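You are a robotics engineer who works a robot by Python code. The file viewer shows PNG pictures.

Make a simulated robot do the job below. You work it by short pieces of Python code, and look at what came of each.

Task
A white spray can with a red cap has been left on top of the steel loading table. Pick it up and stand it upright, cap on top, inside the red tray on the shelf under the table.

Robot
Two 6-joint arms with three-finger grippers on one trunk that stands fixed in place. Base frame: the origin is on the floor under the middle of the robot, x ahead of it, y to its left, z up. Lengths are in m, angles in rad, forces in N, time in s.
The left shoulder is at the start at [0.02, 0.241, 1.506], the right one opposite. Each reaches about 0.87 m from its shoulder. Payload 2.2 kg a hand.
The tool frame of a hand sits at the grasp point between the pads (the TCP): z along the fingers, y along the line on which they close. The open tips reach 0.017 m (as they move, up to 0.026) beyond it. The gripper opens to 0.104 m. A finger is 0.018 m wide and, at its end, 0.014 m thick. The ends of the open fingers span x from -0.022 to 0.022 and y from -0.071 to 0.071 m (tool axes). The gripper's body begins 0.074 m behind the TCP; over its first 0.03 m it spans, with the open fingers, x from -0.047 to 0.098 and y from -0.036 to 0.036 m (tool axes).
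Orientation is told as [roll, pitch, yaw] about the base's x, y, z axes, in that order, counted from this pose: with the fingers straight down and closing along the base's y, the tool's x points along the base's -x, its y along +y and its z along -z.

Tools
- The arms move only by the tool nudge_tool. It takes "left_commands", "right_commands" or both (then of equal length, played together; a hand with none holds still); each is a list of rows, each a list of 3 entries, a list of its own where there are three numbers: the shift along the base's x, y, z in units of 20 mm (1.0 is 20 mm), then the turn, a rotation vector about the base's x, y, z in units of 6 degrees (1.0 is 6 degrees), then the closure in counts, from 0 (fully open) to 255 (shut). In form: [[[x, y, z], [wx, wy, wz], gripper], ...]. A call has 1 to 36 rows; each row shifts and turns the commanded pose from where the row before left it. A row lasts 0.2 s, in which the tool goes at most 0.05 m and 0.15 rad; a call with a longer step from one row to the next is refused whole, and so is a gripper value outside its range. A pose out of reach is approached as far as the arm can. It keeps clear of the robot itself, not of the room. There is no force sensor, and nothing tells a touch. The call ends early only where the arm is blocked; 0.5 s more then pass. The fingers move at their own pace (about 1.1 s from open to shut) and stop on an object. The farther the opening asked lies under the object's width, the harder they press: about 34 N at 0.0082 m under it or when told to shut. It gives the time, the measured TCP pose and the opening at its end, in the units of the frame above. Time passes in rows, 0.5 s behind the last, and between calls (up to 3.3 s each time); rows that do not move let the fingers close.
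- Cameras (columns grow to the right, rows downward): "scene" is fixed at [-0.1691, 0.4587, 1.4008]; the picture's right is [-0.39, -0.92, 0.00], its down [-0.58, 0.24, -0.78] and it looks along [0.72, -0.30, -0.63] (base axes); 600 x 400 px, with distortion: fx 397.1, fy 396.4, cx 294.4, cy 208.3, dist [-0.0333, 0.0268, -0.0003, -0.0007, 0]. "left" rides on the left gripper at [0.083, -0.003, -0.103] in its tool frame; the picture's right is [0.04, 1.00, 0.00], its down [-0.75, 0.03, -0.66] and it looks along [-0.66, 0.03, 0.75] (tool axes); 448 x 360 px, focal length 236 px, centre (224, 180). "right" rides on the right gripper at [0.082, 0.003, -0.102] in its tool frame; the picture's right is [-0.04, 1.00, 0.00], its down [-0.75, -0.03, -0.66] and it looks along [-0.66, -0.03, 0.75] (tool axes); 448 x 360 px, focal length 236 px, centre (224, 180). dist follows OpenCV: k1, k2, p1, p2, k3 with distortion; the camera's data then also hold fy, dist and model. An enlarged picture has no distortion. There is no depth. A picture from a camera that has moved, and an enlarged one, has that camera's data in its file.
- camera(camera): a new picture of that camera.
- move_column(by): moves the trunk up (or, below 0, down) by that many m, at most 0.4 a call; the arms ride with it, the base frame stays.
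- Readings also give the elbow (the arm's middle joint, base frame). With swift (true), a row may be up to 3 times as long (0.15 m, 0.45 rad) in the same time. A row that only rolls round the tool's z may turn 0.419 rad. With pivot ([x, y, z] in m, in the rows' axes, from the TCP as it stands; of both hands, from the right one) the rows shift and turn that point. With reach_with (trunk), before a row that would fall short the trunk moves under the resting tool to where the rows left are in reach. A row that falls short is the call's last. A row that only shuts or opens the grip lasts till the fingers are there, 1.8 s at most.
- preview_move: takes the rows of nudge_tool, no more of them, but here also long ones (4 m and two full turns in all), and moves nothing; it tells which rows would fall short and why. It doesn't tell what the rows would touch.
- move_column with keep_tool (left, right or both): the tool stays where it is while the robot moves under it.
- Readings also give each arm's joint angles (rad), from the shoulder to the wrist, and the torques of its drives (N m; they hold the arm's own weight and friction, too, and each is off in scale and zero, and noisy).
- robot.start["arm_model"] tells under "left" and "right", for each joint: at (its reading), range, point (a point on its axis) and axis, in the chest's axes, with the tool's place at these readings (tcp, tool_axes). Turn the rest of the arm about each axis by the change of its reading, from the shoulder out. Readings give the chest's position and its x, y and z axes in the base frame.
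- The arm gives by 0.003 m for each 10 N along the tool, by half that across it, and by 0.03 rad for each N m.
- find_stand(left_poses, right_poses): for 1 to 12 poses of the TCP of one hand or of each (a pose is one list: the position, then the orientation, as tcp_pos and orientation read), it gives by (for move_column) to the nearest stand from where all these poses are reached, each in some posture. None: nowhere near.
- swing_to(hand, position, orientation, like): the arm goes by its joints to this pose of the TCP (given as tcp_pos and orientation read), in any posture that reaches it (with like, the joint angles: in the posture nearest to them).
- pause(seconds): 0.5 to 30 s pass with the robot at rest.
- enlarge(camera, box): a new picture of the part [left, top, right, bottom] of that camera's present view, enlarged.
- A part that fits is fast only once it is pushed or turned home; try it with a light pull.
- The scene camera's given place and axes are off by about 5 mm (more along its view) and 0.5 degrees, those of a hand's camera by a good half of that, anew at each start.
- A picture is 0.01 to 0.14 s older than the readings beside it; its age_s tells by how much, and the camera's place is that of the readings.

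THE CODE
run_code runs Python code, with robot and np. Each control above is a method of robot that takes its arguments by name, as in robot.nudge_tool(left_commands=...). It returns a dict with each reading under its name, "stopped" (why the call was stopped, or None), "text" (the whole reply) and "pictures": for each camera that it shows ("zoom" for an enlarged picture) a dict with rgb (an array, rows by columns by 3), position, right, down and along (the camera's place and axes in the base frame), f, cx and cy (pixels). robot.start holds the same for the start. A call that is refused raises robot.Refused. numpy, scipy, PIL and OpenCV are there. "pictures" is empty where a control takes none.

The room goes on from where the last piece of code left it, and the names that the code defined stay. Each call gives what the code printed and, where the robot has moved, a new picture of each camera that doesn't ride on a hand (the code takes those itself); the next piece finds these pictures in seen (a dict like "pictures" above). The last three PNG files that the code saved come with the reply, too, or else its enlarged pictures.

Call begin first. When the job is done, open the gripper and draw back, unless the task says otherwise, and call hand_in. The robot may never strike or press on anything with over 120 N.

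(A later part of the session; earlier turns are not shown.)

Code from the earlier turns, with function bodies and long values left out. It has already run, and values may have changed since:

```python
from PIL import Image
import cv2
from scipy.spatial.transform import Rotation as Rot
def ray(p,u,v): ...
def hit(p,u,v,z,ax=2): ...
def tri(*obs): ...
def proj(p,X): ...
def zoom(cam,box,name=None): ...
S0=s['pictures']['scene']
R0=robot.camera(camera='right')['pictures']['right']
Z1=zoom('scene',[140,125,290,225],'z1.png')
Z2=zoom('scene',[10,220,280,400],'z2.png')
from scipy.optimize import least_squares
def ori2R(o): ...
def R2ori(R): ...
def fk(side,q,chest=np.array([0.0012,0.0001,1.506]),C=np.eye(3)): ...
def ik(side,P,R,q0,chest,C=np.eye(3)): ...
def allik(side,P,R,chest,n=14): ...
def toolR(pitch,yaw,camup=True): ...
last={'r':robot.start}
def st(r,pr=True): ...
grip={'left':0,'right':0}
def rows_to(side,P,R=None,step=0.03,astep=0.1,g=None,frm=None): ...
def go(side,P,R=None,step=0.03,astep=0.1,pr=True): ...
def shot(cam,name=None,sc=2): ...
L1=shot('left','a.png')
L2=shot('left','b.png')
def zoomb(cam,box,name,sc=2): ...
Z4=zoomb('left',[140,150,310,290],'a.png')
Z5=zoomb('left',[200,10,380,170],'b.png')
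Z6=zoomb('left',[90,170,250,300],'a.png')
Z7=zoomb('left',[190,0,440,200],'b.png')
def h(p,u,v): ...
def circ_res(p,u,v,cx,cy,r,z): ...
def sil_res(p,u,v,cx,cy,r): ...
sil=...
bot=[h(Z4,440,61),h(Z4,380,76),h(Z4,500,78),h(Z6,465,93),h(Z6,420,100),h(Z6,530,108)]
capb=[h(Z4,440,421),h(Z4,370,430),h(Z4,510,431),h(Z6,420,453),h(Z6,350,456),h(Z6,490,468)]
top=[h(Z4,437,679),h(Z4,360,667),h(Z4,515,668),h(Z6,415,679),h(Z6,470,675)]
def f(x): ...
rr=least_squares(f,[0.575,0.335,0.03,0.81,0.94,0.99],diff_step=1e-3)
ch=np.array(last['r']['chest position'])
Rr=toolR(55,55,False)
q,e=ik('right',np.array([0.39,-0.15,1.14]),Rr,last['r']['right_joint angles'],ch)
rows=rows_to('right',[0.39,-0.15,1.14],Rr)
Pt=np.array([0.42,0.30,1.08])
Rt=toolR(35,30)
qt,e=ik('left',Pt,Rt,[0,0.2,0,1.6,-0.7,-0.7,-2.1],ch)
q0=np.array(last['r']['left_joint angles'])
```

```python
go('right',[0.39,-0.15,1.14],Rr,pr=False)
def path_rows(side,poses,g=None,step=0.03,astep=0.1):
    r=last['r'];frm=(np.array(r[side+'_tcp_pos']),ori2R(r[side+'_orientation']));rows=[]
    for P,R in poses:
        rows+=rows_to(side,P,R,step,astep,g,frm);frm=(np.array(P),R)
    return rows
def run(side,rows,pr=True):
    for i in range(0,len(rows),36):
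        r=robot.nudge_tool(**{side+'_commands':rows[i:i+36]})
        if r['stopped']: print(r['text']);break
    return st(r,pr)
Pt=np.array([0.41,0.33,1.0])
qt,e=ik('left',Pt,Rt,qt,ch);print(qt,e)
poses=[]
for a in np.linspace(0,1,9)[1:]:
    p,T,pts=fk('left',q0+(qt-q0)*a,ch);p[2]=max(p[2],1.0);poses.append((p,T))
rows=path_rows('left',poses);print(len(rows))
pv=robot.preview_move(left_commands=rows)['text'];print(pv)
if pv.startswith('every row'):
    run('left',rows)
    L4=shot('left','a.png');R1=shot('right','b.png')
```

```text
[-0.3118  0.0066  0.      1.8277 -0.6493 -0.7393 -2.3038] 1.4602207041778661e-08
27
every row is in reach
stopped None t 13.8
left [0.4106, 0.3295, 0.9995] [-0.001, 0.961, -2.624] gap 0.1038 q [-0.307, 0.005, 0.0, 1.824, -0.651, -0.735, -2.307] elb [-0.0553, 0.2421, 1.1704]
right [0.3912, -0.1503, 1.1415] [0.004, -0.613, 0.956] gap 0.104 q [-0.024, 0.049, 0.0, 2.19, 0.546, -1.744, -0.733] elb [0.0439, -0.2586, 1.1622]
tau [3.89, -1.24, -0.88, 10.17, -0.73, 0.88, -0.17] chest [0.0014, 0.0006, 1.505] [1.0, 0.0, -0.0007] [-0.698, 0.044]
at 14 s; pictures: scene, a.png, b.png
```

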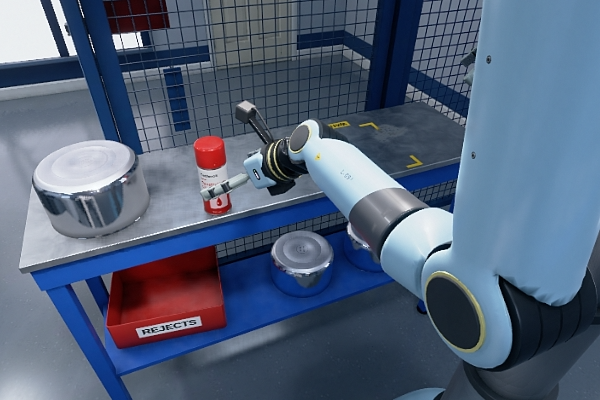

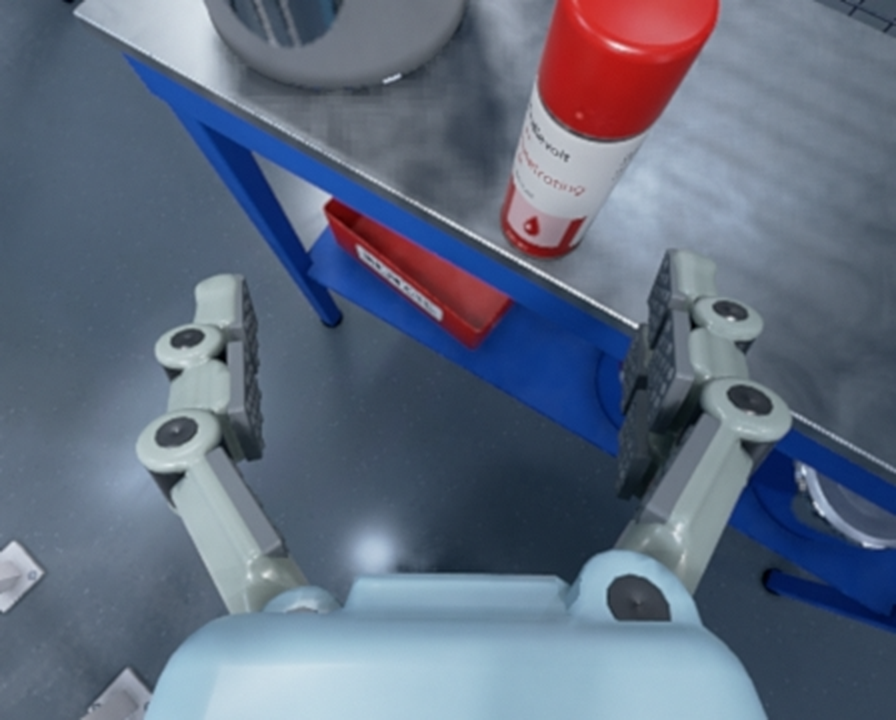

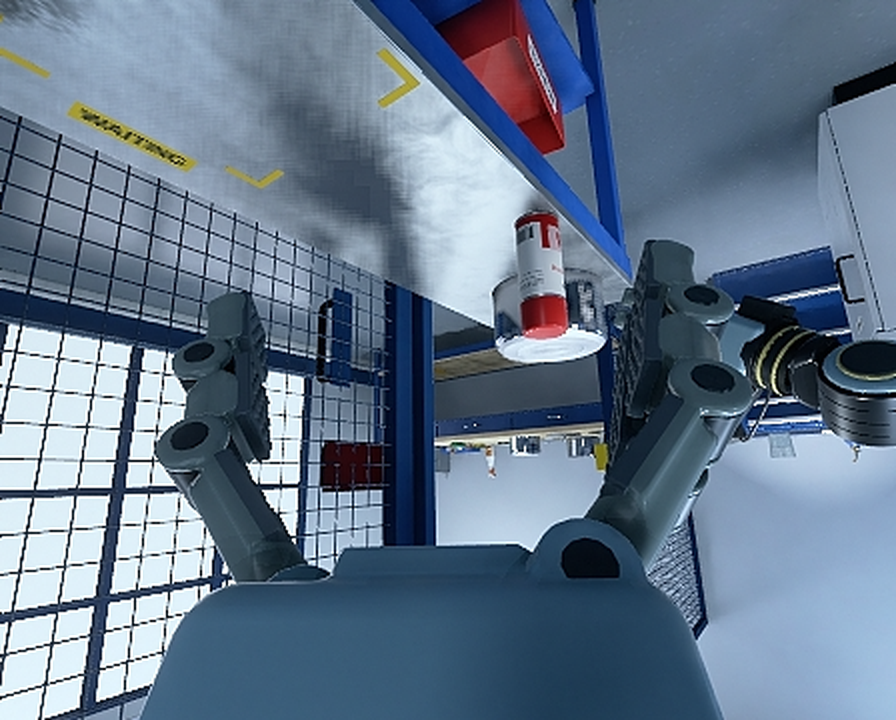

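```python
G=zoomb('scene',[190,90,350,210],'a.png')
r=last['r'];P=np.array(r['left_tcp_pos']);R=ori2R(r['left_orientation'])
im=np.array(Image.open('a.png')).copy()
for zt in np.arange(0.02,-0.26,-0.02):
    for xt in np.arange(-0.08,0.13,0.02):
        u,v=proj(G,P+R@np.array([xt,0,zt]))*2+.5
        cv2.circle(im,(int(u),int(v)),3,(255,255,0) if abs(xt)<1e-6 or abs(zt)<1e-6 or abs(zt+.1)<1e-6 or abs(zt+.2)<1e-6 else (0,255,0),-1)
Image.fromarray(im).save('a.png')
print(R.T@(G['position']-P))
```

```text
[ 0.0771 -0.3997 -0.59  ]
at 14 s; pictures: a.png
```

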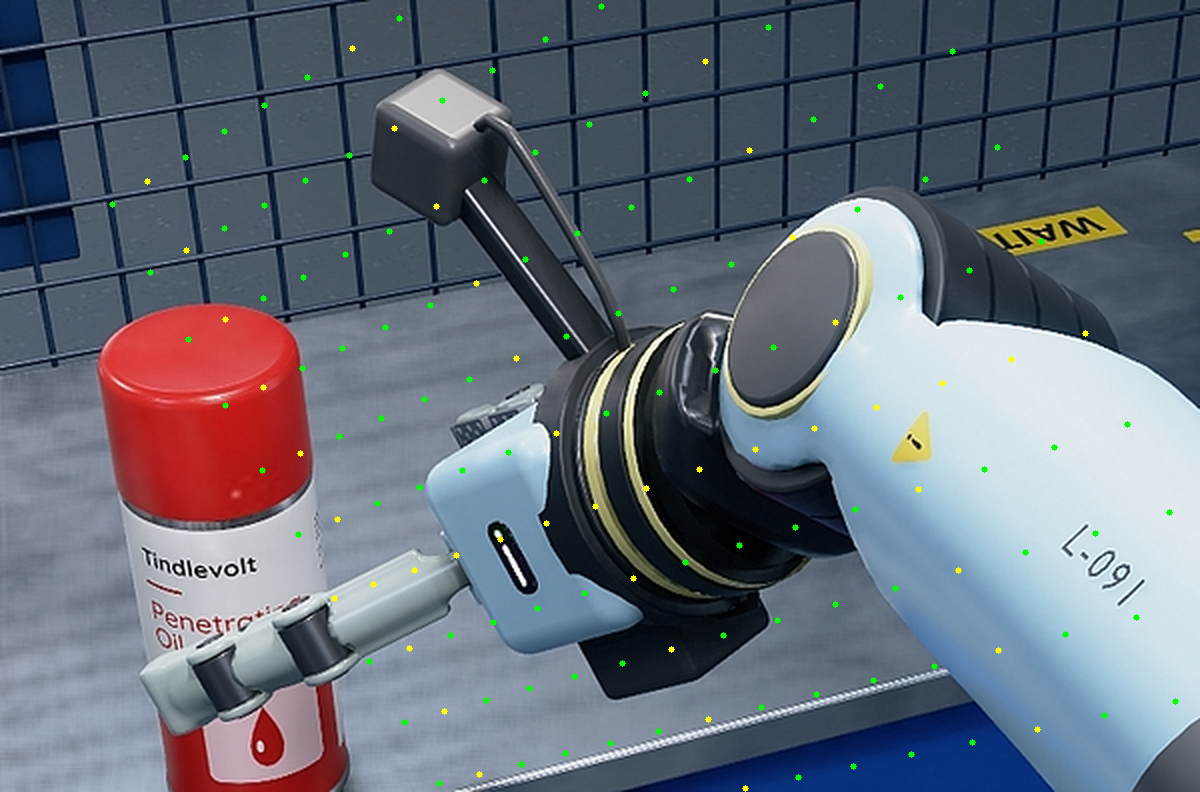

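```python
st(robot.move_column(by=-0.2))
r=st(robot.move_column(by=-0.15))
L5=shot('left','a.png');R2=shot('right','b.png')
```

```text
stopped None t 16.7
left [0.411, 0.3291, 0.8004] [0.002, 0.961, -2.62] gap 0.1038 q [-0.302, 0.005, 0.0, 1.826, -0.658, -0.728, -2.295] elb [-0.0555, 0.2413, 0.9724]
right [0.3922, -0.1501, 0.94] [0.004, -0.613, 0.956] gap 0.104 q [-0.021, 0.049, 0.0, 2.199, 0.545, -1.738, -0.737] elb [0.0398, -0.26, 0.9653]
tau [3.93, -0.85, -0.65, 10.68, -0.79, 1.02, -0.14] chest [0.0054, -0.0005, 1.3084] [0.9998, 0.0, -0.0196] [-0.498, 0.244]
stopped None t 19.1
left [0.4095, 0.3293, 0.6501] [0.002, 0.961, -2.62] gap 0.1038 q [-0.286, 0.005, 0.0, 1.871, -0.661, -0.723, -2.29] elb [-0.0545, 0.2427, 0.8267]
right [0.3916, -0.15, 0.793] [0.004, -0.613, 0.956] gap 0.104 q [0.0, 0.052, 0.0, 2.258, 0.548, -1.749, -0.726] elb [0.0418, -0.2577, 0.8125]
tau [2.64, -0.71, -0.69, 10.37, -0.71, 1.05, -0.18] chest [0.0223, -0.0004, 1.1555] [0.9965, 0.0, -0.084] [-0.348, 0.394]
at 19 s; pictures: scene, a.png, b.png
```

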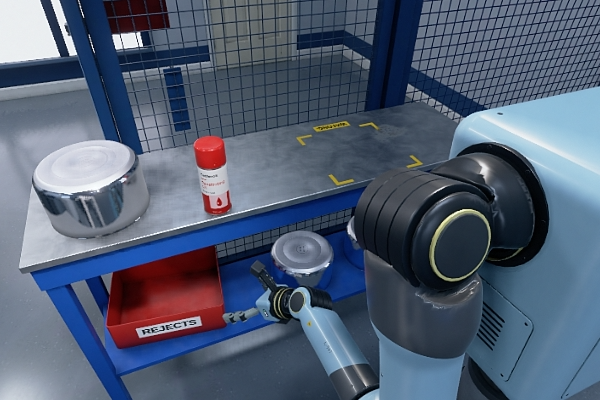

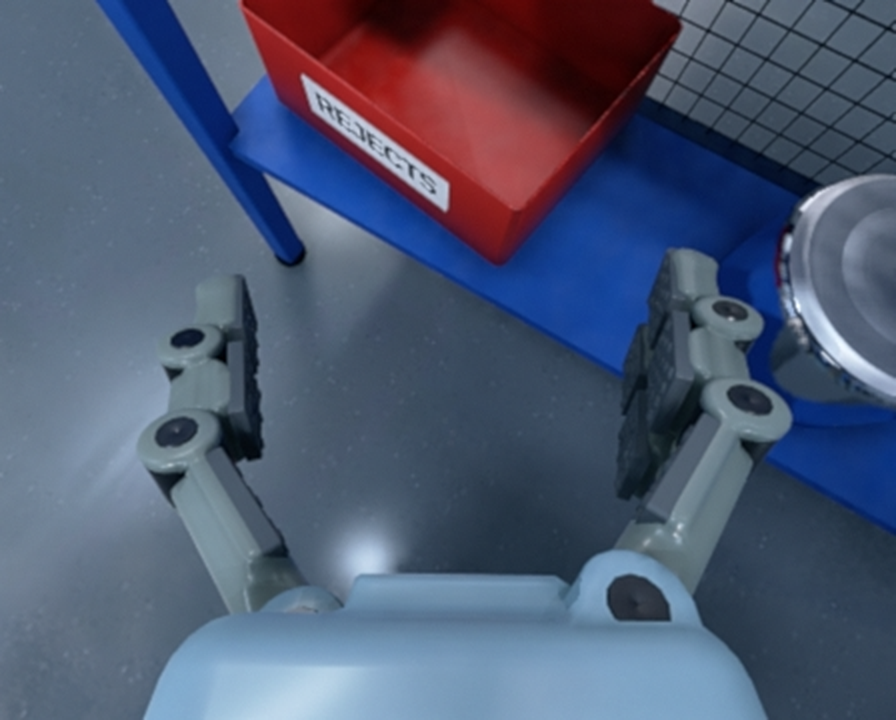

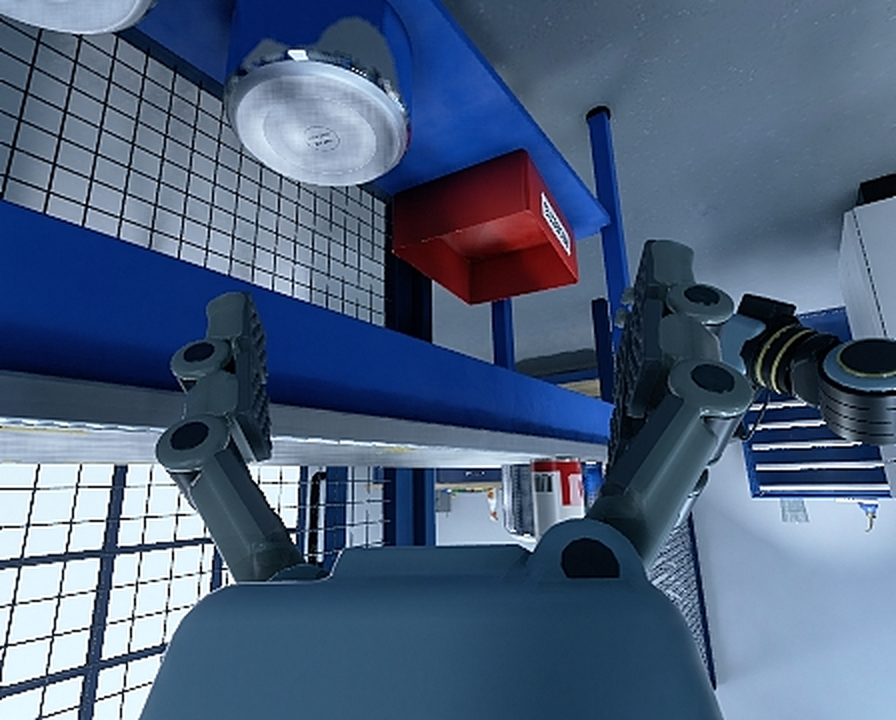

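```python
r=st(robot.move_column(by=-0.1))
r=st(robot.move_column(by=-0.12,keep_tool='left'))
L6=shot('left','a.png');R3=shot('right','b.png')
print(robot.find_stand(left_poses=[[0.76,0.53,0.418]+list(R2ori(toolR(35,30)))])['text'])
print(robot.find_stand(left_poses=[[0.76,0.53,0.418]+list(R2ori(toolR(35,20)))])['text'])
```

```text
stopped None t 20.8
left [0.4103, 0.329, 0.5517] [0.002, 0.961, -2.619] gap 0.1038 q [-0.267, 0.003, 0.0, 1.918, -0.67, -0.714, -2.279] elb [-0.0548, 0.2434, 0.7254]
right [0.3912, -0.1505, 0.692] [0.003, -0.61, 0.955] gap 0.104 q [0.023, 0.058, 0.0, 2.318, 0.55, -1.751, -0.719] elb [0.0435, -0.2624, 0.7122]
tau [2.12, -1.25, -0.89, 10.44, -0.71, 1.04, -0.14] chest [0.0425, -0.0, 1.0569] [0.9868, 0.0, -0.1621] [-0.248, 0.494]
stopped None t 23.3
left [0.4103, 0.3294, 0.5517] [0.002, 0.961, -2.62] gap 0.1038 q [-0.239, 0.009, 0.0, 2.37, -0.503, -1.004, -2.527] elb [-0.0533, 0.2462, 0.6187]
right [0.3924, -0.1505, 0.5716] [0.003, -0.61, 0.955] gap 0.104 q [0.063, 0.068, 0.0, 2.416, 0.555, -1.745, -0.709] elb [0.0473, -0.2647, 0.5897]
tau [-0.42, -1.59, -0.66, 10.17, -0.82, 1.23, -0.18] chest [0.0767, 0.0002, 0.9363] [0.9555, 0.0, -0.295] [-0.128, 0.614]
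by: -0.1
by: -0.1
at 23 s; pictures: scene, a.png, b.png
```

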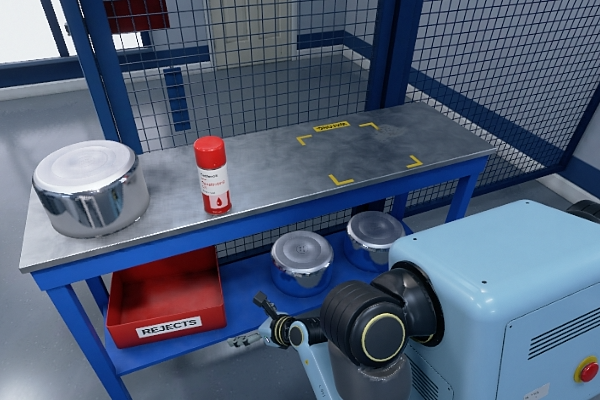

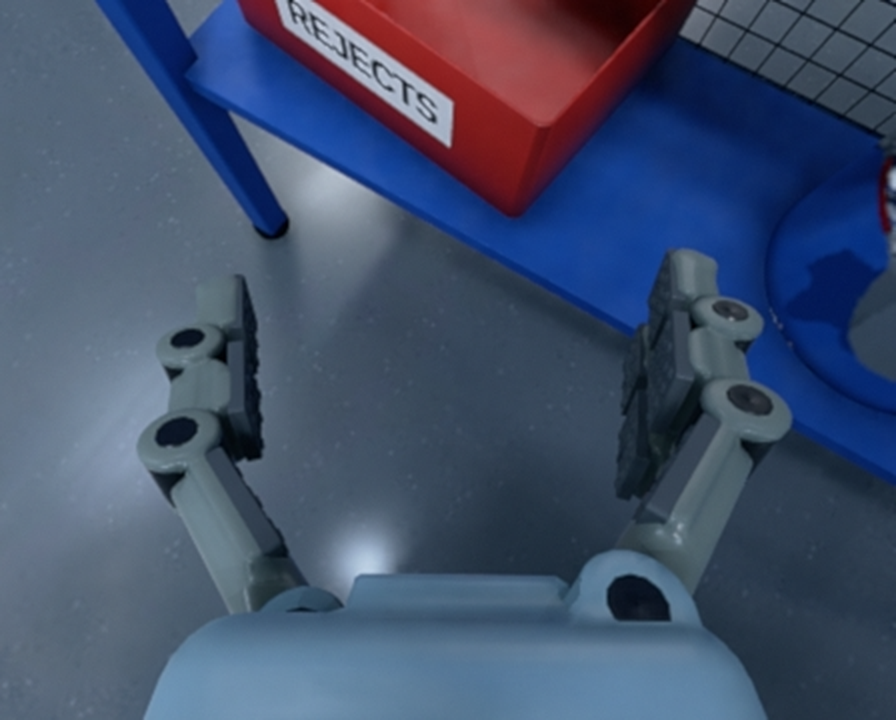

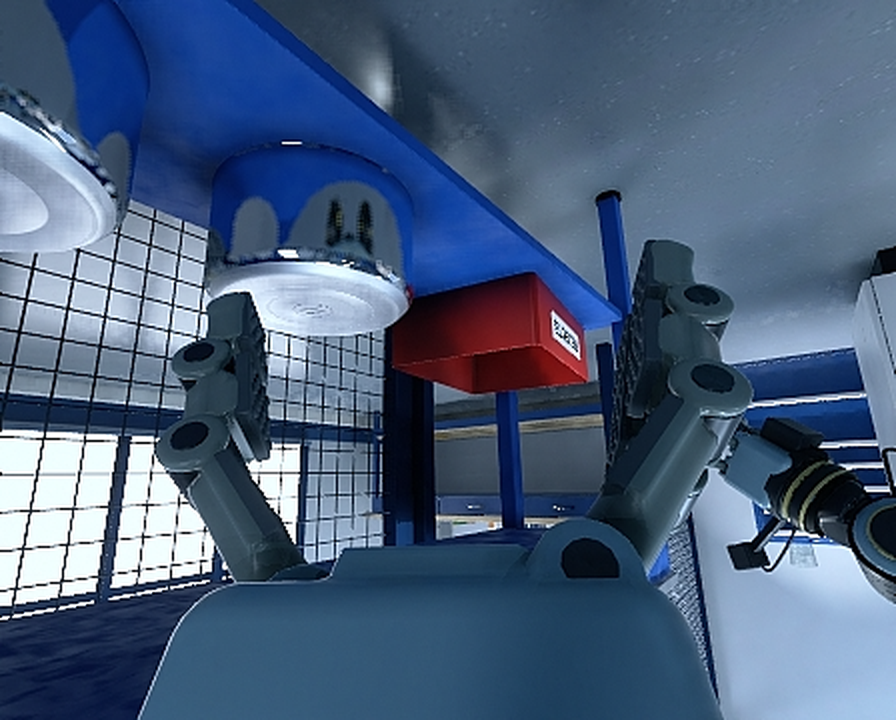

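```python
go('right',[0.42,-0.10,0.56],toolR(40,58,False),pr=False)
go('left',[0.50,0.40,0.56],toolR(12,25))
L7=shot('left','a.png');R4=shot('right','b.png')
print('rim FR',tri(h(Z5,185,320),h(Z7,54,347),h(L5,517,211),h(L6,546,127),h(R2,527,206),h(R3,534,345)))
print('rim FL',tri(h(Z5,653,404),h(Z7,453,233),h(L5,241,2),h(R2,579,282),h(R3,588,381)))
print('rim BR',tri(h(L5,682,20),h(R2,393,251),h(R3,392,367)))
print('bot FR',tri(h(Z5,185,242),h(Z7,62,280),h(L5,500,264),h(L6,514,216),h(R2,526,150),h(R3,533,272)))
```

```text
stopped None t 26.0
left [0.4995, 0.399, 0.5595] [0.002, 1.363, -2.705] gap 0.1038 q [-0.106, 0.316, 0.0, 2.04, -0.855, -0.625, -1.948] elb [-0.0044, 0.348, 0.6177]
right [0.419, -0.1005, 0.5598] [-0.005, -0.877, 1.017] gap 0.104 q [0.021, -0.024, 0.0, 2.278, 0.695, -1.475, -0.902] elb [0.0294, -0.2321, 0.5935]
tau [3.24, 3.74, -1.02, 10.39, -0.95, 0.71, -0.21] chest [0.0769, 0.0002, 0.9363] [0.9554, 0.0, -0.2953] [-0.128, 0.614]
rim FR (array([0.6066, 0.3641, 0.4158]), [0.0053, 0.0069, 0.0045, 0.0014, 0.005, 0.0112])
rim FL (array([0.6538, 0.6924, 0.4202]), [0.0065, 0.0061, 0.0023, 0.007, 0.0061])
rim BR (array([0.8735, 0.3325, 0.4184]), [0.0018, 0.0017, 0.0007])
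bot FR (array([0.6037, 0.3667, 0.3071]), [0.0061, 0.0087, 0.0029, 0.001, 0.0068, 0.0064])
at 26 s; pictures: scene, a.png, b.png
```

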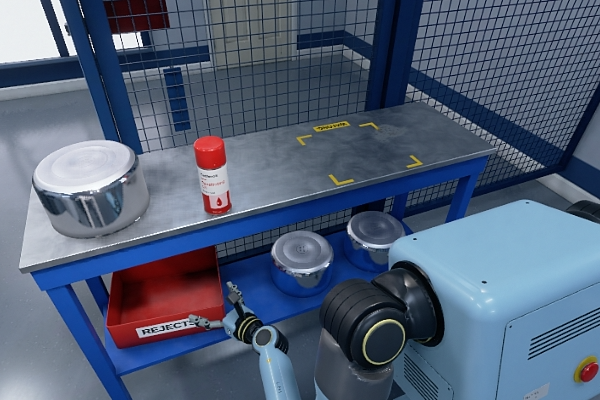

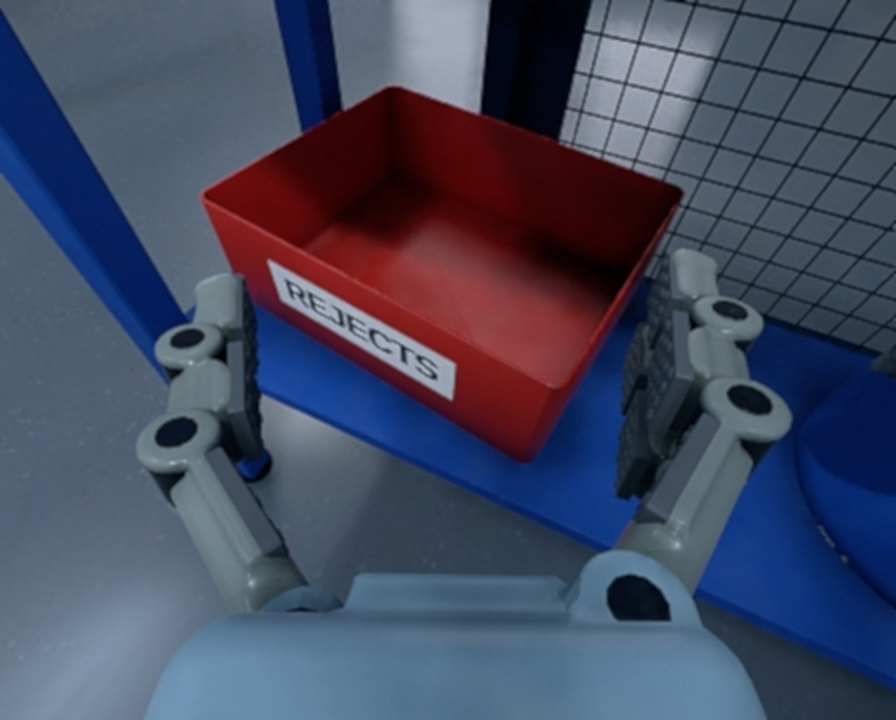

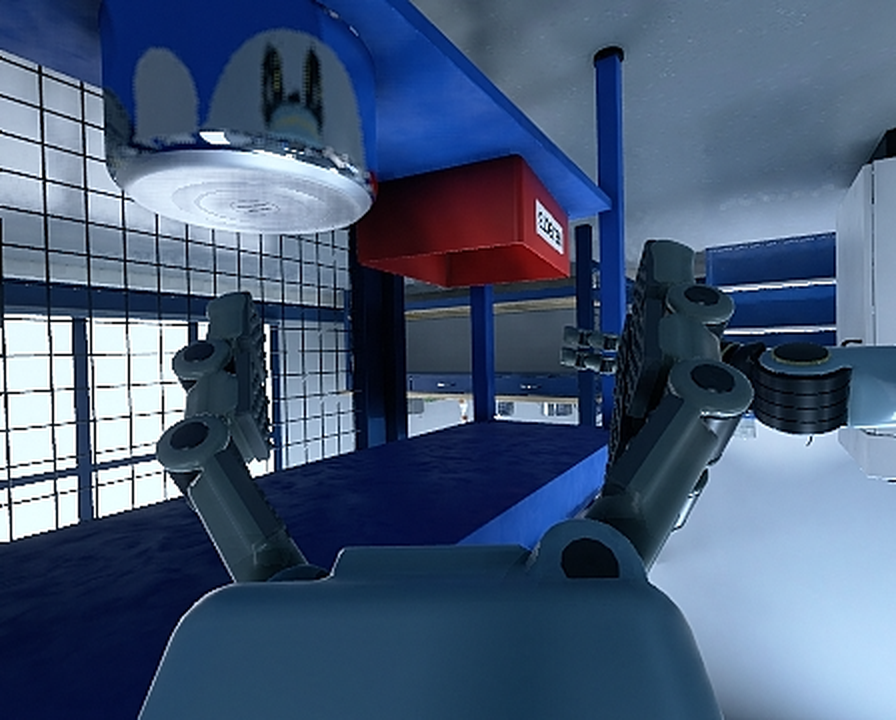

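```python
Z8=zoomb('left',[90,30,350,240],'a.png')
Z9=zoomb('right',[160,60,340,280],'b.png')
obs={
'rimFR':[('l',h(Z5,185,320)),('l',h(Z7,54,347)),('l',h(L5,517,211)),('l',h(L6,546,127)),('r',h(R2,527,206)),('r',h(R3,534,345)),('l',h(L7,560,388)),('r',h(R4,521,242)),('s',(Z2,471,184))],
'rimFL':[('l',h(Z5,653,404)),('l',h(Z7,453,233)),('r',h(R2,579,282)),('r',h(R3,588,381)),('l',h(L7,202,197)),('r',h(R4,570,276)),('s',(Z2,217,234))],
'rimBR':[('l',h(L5,682,20)),('r',h(R2,393,251)),('r',h(R3,392,367)),('l',h(L7,683,191)),('r',h(R4,357,262)),('s',(Z2,455,56))],
'rimBL':[('l',h(L7,393,86)),('r',h(R2,471,304)),('r',h(R3,474,393)),('r',h(R4,447,287))],
'botFR':[('l',h(Z5,185,242)),('l',h(Z7,62,280)),('l',h(L5,500,264)),('l',h(L6,514,216)),('r',h(R2,526,150)),('r',h(R3,533,272)),('l',h(L7,525,461)),('r',h(R4,519,154))],
'labBR':[('l',h(Z5,285,278)),('l',h(Z7,130,275)),('l',h(L5,447,212)),('l',h(L6,451,148)),('l',h(L7,453,401)),('s',(Z2,425,230))],
'labTR':[('l',h(Z5,292,313)),('l',h(Z7,129,304)),('l',h(L5,449,183)),('l',h(L6,454,102)),('l',h(L7,456,364)),('s',(Z2,422,209))],
'labTL':[('l',h(Z5,550,361)),('l',h(Z7,350,238)),('l',h(L5,301,73)),('l',h(L7,267,259)),('s',(Z2,280,238))],
'labBL':[('l',h(Z5,534,325)),('l',h(Z7,341,211)),('l',h(L5,311,110)),('l',h(L6,283,26)),('l',h(L7,281,301)),('s',(Z2,288,259))],
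'drop':[('l',h(Z4,445,186)),('l',h(Z6,402,226)),('s',(Z1,316,285)),('l',h(L4,534,215))],
'dot':[('l',h(Z4,440,452)),('l',h(Z6,343,485)),('l',h(L4,579,116)),('s',(Z1,298,158))],
'tabFL':[('l',h(L1,867,321)),('l',h(Z7,831,362)),('s',(Z2,24,105)),('l',h(L4,74,12))],
'aprFL':[('l',h(L1,803,284)),('l',h(L2,859,275)),('l',h(Z7,700,278)),('s',(Z2,73,157))],
'mnl':[('s',(S0,338,185)),('r',h(R0,778,134)),('r',h(R1,420,83)),('l',h(L1,128,308)),('l',h(L2,84,318))],
}
def corr(p,c):
    A=np.c_[p['right'],p['down'],p['along']];A2=A@Rot.from_rotvec(c[:3]).as_matrix()
    q=dict(p);q['right'],q['down'],q['along']=A2.T;q['position']=p['position']+A@c[3:];return q
names=list(obs)
X0=np.concatenate([tri(*[o for _,o in obs[n]])[0] for n in names])
ci={'l':0,'r':1,'s':2}
def f(x):
    C=x[:18].reshape(3,6);X=x[18:].reshape(-1,3);res=[]
    for n,Xi in zip(names,X):
        for k,(p,u,v) in obs[n]:
            q=corr(p,C[ci[k]]);res+=list((proj(q,Xi)-[u,v])/p['f']/0.004)
    sg=np.array([[.005]*3+[.003]*3]*2+[[.009]*3+[.006]*3])
    return np.r_[res,(C/sg).ravel()]
ba=least_squares(f,np.r_[np.zeros(18),X0],loss='soft_l1')
CC=ba.x[:18].reshape(3,6);print(CC,np.sqrt(np.mean(ba.fun**2)))
PT=dict(zip(names,ba.x[18:].reshape(-1,3)))
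for n in names: print(n,PT[n])
```

```text
[[-0.0044  0.0041 -0.     -0.0009  0.0006 -0.0003]
 [ 0.0049  0.0022 -0.0009  0.0022 -0.0007 -0.0074]
 [-0.0041  0.002  -0.0068 -0.0002 -0.0007 -0.0004]] 0.5441372219645203
rimFR [0.6043 0.3642 0.415 ]
rimFL [0.6529 0.695  0.4158]
rimBR [0.8654 0.3275 0.4169]
rimBL [0.9155 0.658  0.4148]
botFR [0.6049 0.3668 0.3022]
labBR [0.6104 0.437  0.3378]
labTR [0.6106 0.437  0.3874]
labTL [0.6367 0.6234 0.389 ]
labBL [0.6368 0.6242 0.3385]
drop [0.5482 0.3413 0.8611]
dot [0.5486 0.3394 0.947 ]
tabFL [0.5416 0.7598 0.8059]
aprFL [0.5507 0.7501 0.7187]
mnl [0.5533 0.0344 0.8054]
at 26 s; pictures: a.png, b.png
```

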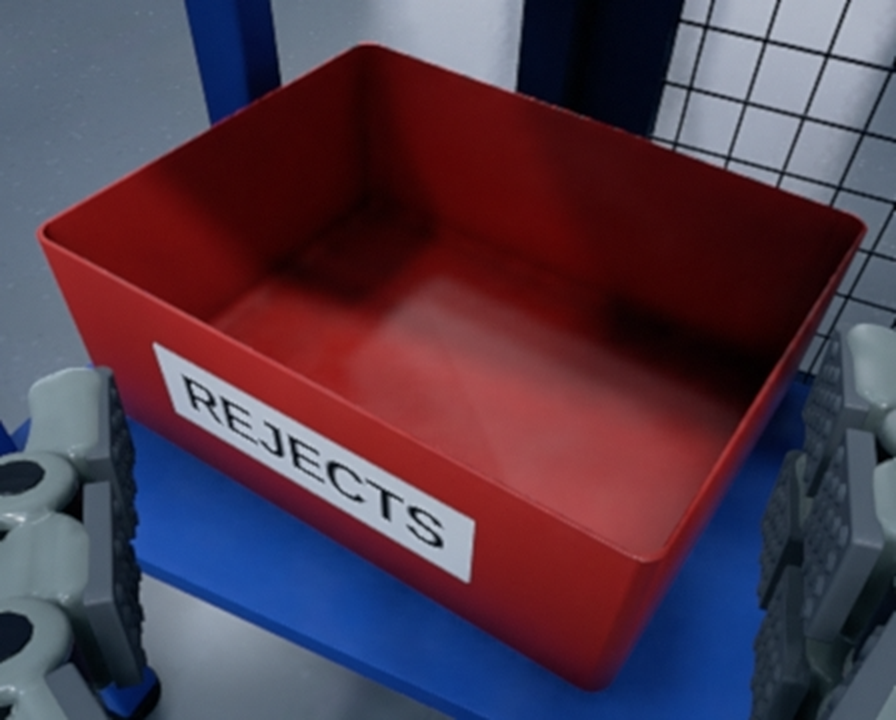

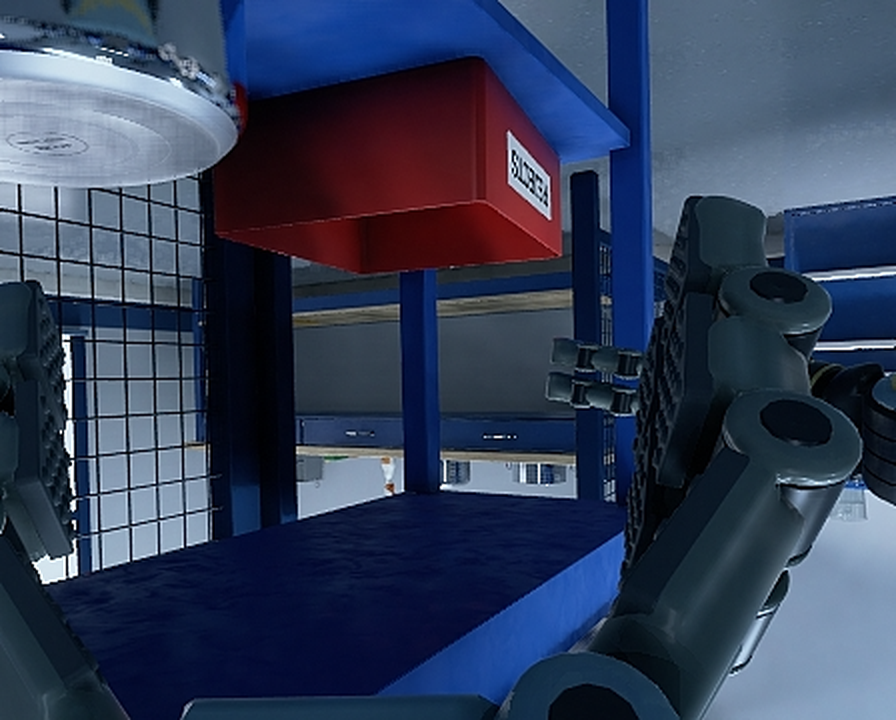

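```python
go('right',[0.40,-0.12,0.56],pr=False)
go('left',[0.42,0.31,0.54],toolR(35,30))
st(robot.move_column(by=0.25))
st(robot.move_column(by=0.2))
L8=shot('left','a.png');R5=shot('right','b.png')
```

```text
stopped None t 28.1
left [0.4195, 0.3098, 0.5411] [-0.01, 0.96, -2.625] gap 0.1038 q [-0.215, -0.126, 0.0, 2.323, -0.559, -0.941, -2.609] elb [-0.0456, 0.1978, 0.6186]
right [0.3987, -0.1185, 0.5607] [-0.006, -0.878, 1.014] gap 0.104 q [-0.044, 0.103, 0.0, 2.323, 0.78, -1.403, -0.85] elb [0.0104, -0.2773, 0.5974]
tau [0.35, -2.39, -0.8, 11.16, -0.54, 1.23, -0.2] chest [0.0769, 0.0004, 0.9363] [0.9554, 0.0, -0.2953] [-0.128, 0.614]
stopped None t 31.7
left [0.4194, 0.3086, 0.7899] [0.003, 0.963, -2.611] gap 0.1038 q [-0.26, -0.101, 0.0, 2.189, -0.553, -0.998, -2.602] elb [-0.0434, 0.2051, 0.8519]
right [0.3995, -0.1182, 0.8084] [-0.003, -0.879, 1.017] gap 0.104 q [-0.096, 0.08, 0.0, 2.161, 0.778, -1.433, -0.857] elb [0.0115, -0.268, 0.8402]
tau [3.66, -2.82, -0.68, 10.88, -0.5, 1.16, -0.24] chest [0.0179, -0.0001, 1.1852] [0.9977, 0.0, -0.0676] [-0.378, 0.364]
stopped None t 34.7
left [0.4192, 0.3093, 0.9897] [0.003, 0.963, -2.611] gap 0.1038 q [-0.272, -0.096, 0.0, 2.154, -0.55, -1.012, -2.602] elb [-0.0425, 0.2088, 1.048]
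right [0.4002, -0.1182, 1.0077] [-0.003, -0.879, 1.017] gap 0.104 q [-0.11, 0.075, 0.0, 2.117, 0.775, -1.438, -0.86] elb [0.0112, -0.2676, 1.0369]
tau [4.05, -2.54, -1.06, 10.36, -0.53, 1.18, -0.21] chest [0.0025, -0.0006, 1.3841] [1.0, 0.0, -0.0071] [-0.578, 0.164]
at 35 s; pictures: scene, a.png, b.png
```

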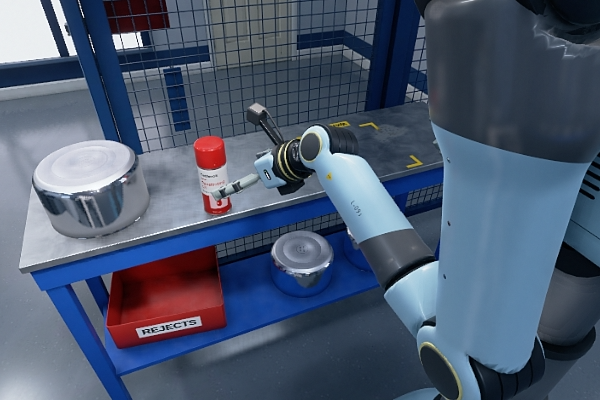

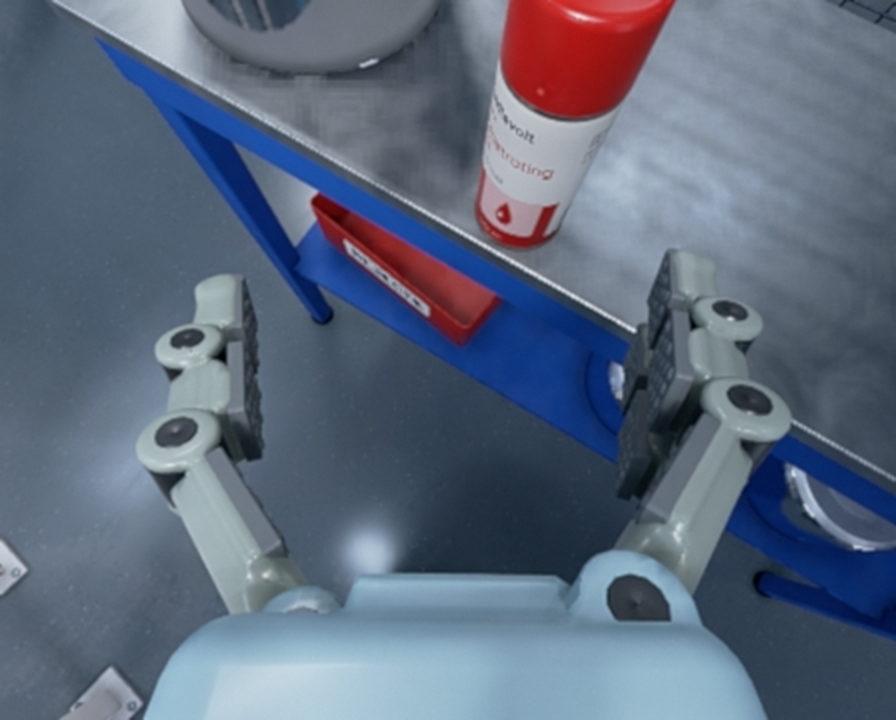

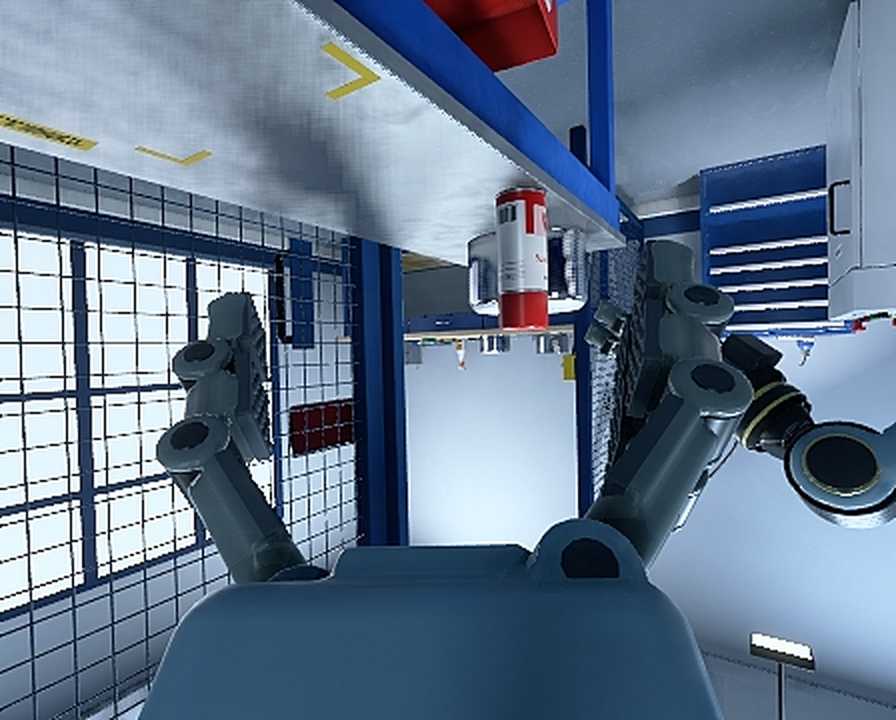

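```python
CAN=np.array([0.5805,0.340,0.924]);Rg=toolR(35,25);dh=np.array([np.cos(np.radians(25)),np.sin(np.radians(25)),0])
go('left',CAN-0.08*dh,Rg)
L9=shot('left')
def draw_can(p,name,c,z0,sc=2,ax=np.array([0,0,1.]),r=0.0323):
    im=np.array(Image.fromarray(p['rgb']).resize((p['rgb'].shape[1]*sc,p['rgb'].shape[0]*sc),Image.LANCZOS))
    e1=np.cross(ax,[0,1,0]);e1/=np.linalg.norm(e1);e2=np.cross(ax,e1)
    for hh in [0,0.131,0.186]:
        for t in np.linspace(0,2*np.pi,48):
            X=np.array([c[0],c[1],z0])+ax*hh+r*(np.cos(t)*e1+np.sin(t)*e2)
            if (X-p['position'])@p['along']<0.01: continue
            u,v=(proj(p,X)+.5)*sc-.5
            cv2.circle(im,(int(round(u)),int(round(v))),1,(0,255,0),-1)
    Image.fromarray(im).save(name)
draw_can(corr(L9,CC[0]),'a.png',CAN,0.806)
p=robot.enlarge(camera='right',box=[220,70,340,200])['pictures']['zoom']
draw_can(corr(p,CC[1]),'b.png',CAN,0.806)
```

```text
stopped None t 36.0
left [0.5058, 0.3056, 0.9264] [-0.006, 0.959, -2.709] gap 0.1038 q [-0.054, -0.028, 0.0, 1.754, -0.511, -0.841, -2.55] elb [0.0317, 0.2277, 1.0398]
right [0.3995, -0.1185, 1.009] [-0.003, -0.879, 1.017] gap 0.104 q [-0.108, 0.079, 0.0, 2.117, 0.777, -1.44, -0.857] elb [0.0111, -0.2683, 1.0415]
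tau [8.29, -1.68, -0.68, 10.77, -0.55, 1.2, -0.22] chest [0.0006, -0.0003, 1.3835] [1.0, 0.0001, -0.0067] [-0.578, 0.164]
at 36 s; pictures: scene, a.png, b.png
```

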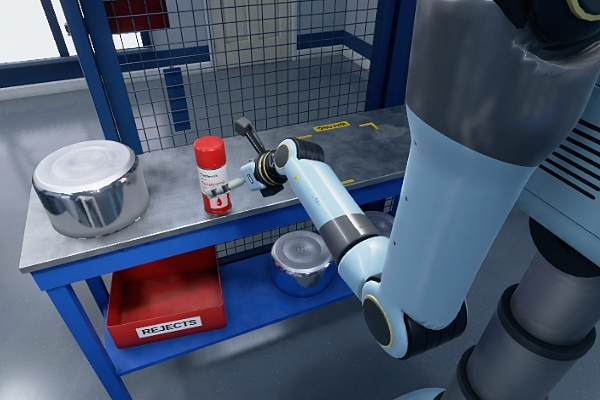

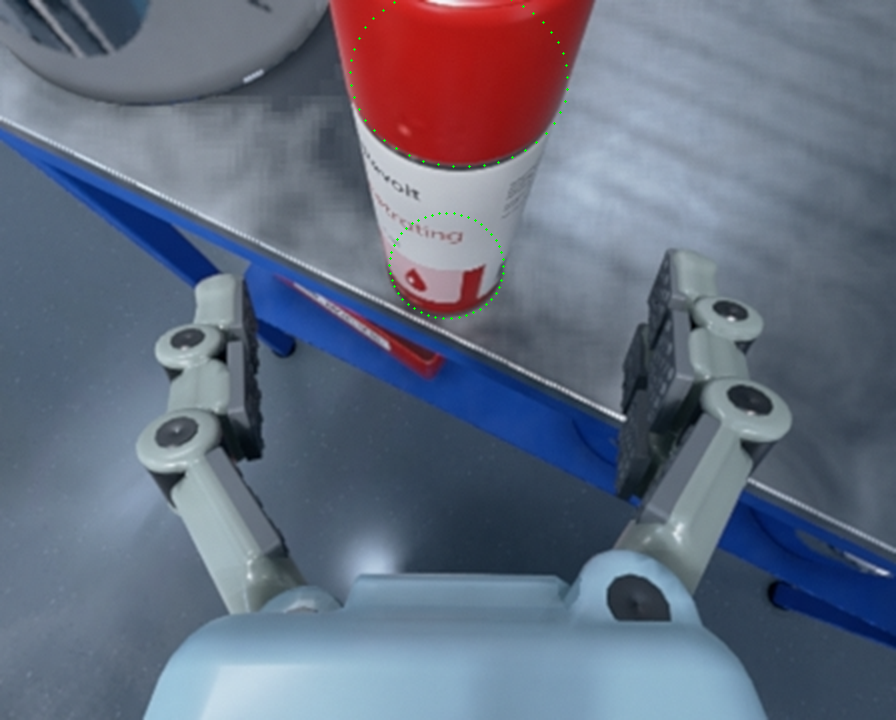

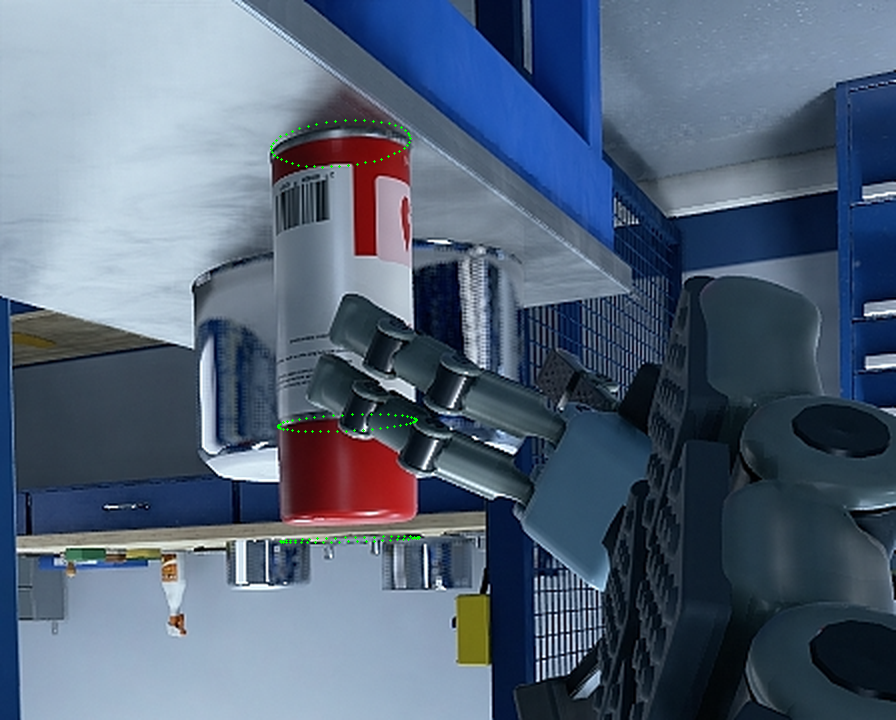

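```python
CAN=np.array([0.5805,0.340,0.921])
go('left',CAN+0.002*dh,Rg,step=0.012)
L10=shot('left')
draw_can(corr(L10,CC[0]),'a.png',CAN,0.806)
p=robot.enlarge(camera='right',box=[220,70,340,200])['pictures']['zoom']
draw_can(corr(p,CC[1]),'b.png',CAN,0.806)
zoomb('scene',[160,110,290,225],'c.png',1);
```

```text
stopped None t 38.0
left [0.584, 0.3428, 0.9195] [-0.005, 0.96, -2.709] gap 0.1038 q [0.173, 0.066, 0.0, 1.471, -0.438, -0.789, -2.515] elb [0.107, 0.2619, 1.0502]
right [0.3998, -0.1183, 1.009] [-0.003, -0.879, 1.017] gap 0.104 q [-0.106, 0.079, 0.0, 2.117, 0.777, -1.44, -0.857] elb [0.0111, -0.2683, 1.0415]
tau [11.1, -0.15, -1.06, 11.16, -0.48, 1.18, -0.22] chest [0.0021, 0.0006, 1.3843] [1.0, 0.0, -0.007] [-0.578, 0.164]
at 38 s; pictures: scene, a.png, b.png, c.png
```

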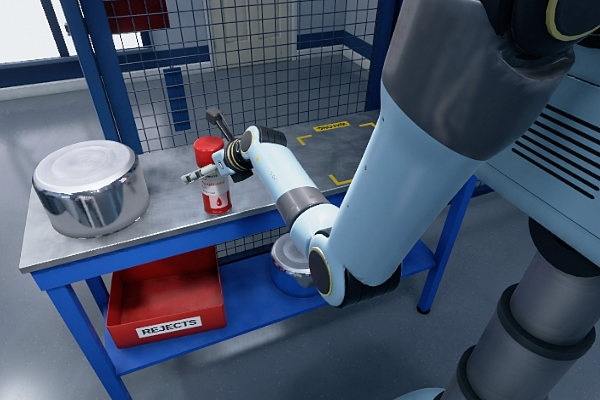

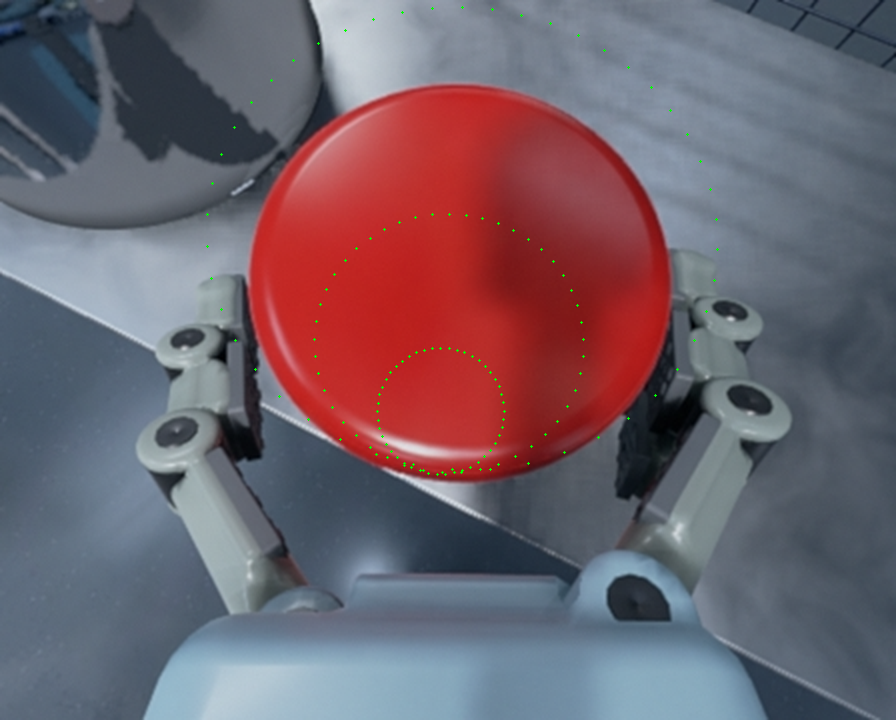

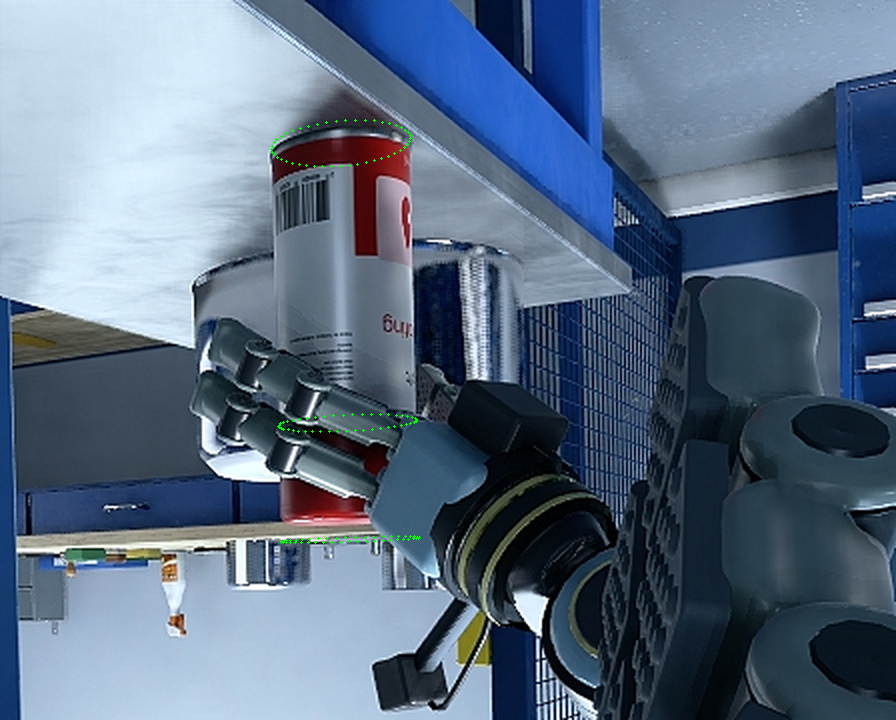

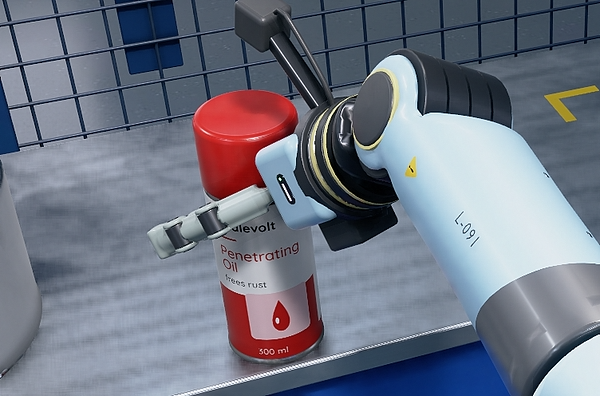

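```python
Z=[[0,0,0],[0,0,0]]
rows=[Z+[g] for g in [30,55,75,90,105,120,140,170,200,200,200]]
r=st(robot.nudge_tool(left_commands=rows));grip['left']=200
Pg=np.array(r['left_tcp_pos']);Rgr=ori2R(r['left_orientation']);tau_g=r['left_joint torques']
L11=shot('left','a.png')
p=robot.enlarge(camera='right',box=[220,70,340,200])['pictures']['zoom']
draw_can(corr(p,CC[1]),'b.png',CAN,0.806)
zoomb('scene',[160,110,290,225],'c.png',1);
```

```text
stopped None t 41.1
left [0.5842, 0.3424, 0.9195] [0.007, 0.954, -2.699] gap 0.0682 q [0.175, 0.068, 0.0, 1.471, -0.428, -0.794, -2.517] elb [0.1064, 0.2603, 1.0527]
right [0.3997, -0.1182, 1.0091] [-0.003, -0.879, 1.017] gap 0.104 q [-0.106, 0.079, 0.0, 2.117, 0.778, -1.44, -0.857] elb [0.0111, -0.2683, 1.0415]
tau [10.21, -1.17, -0.82, 9.6, -0.23, 0.9, -0.24] chest [0.0019, 0.0007, 1.3843] [1.0, 0.0, -0.0069] [-0.578, 0.164]
at 41 s; pictures: scene, a.png, b.png, c.png
```

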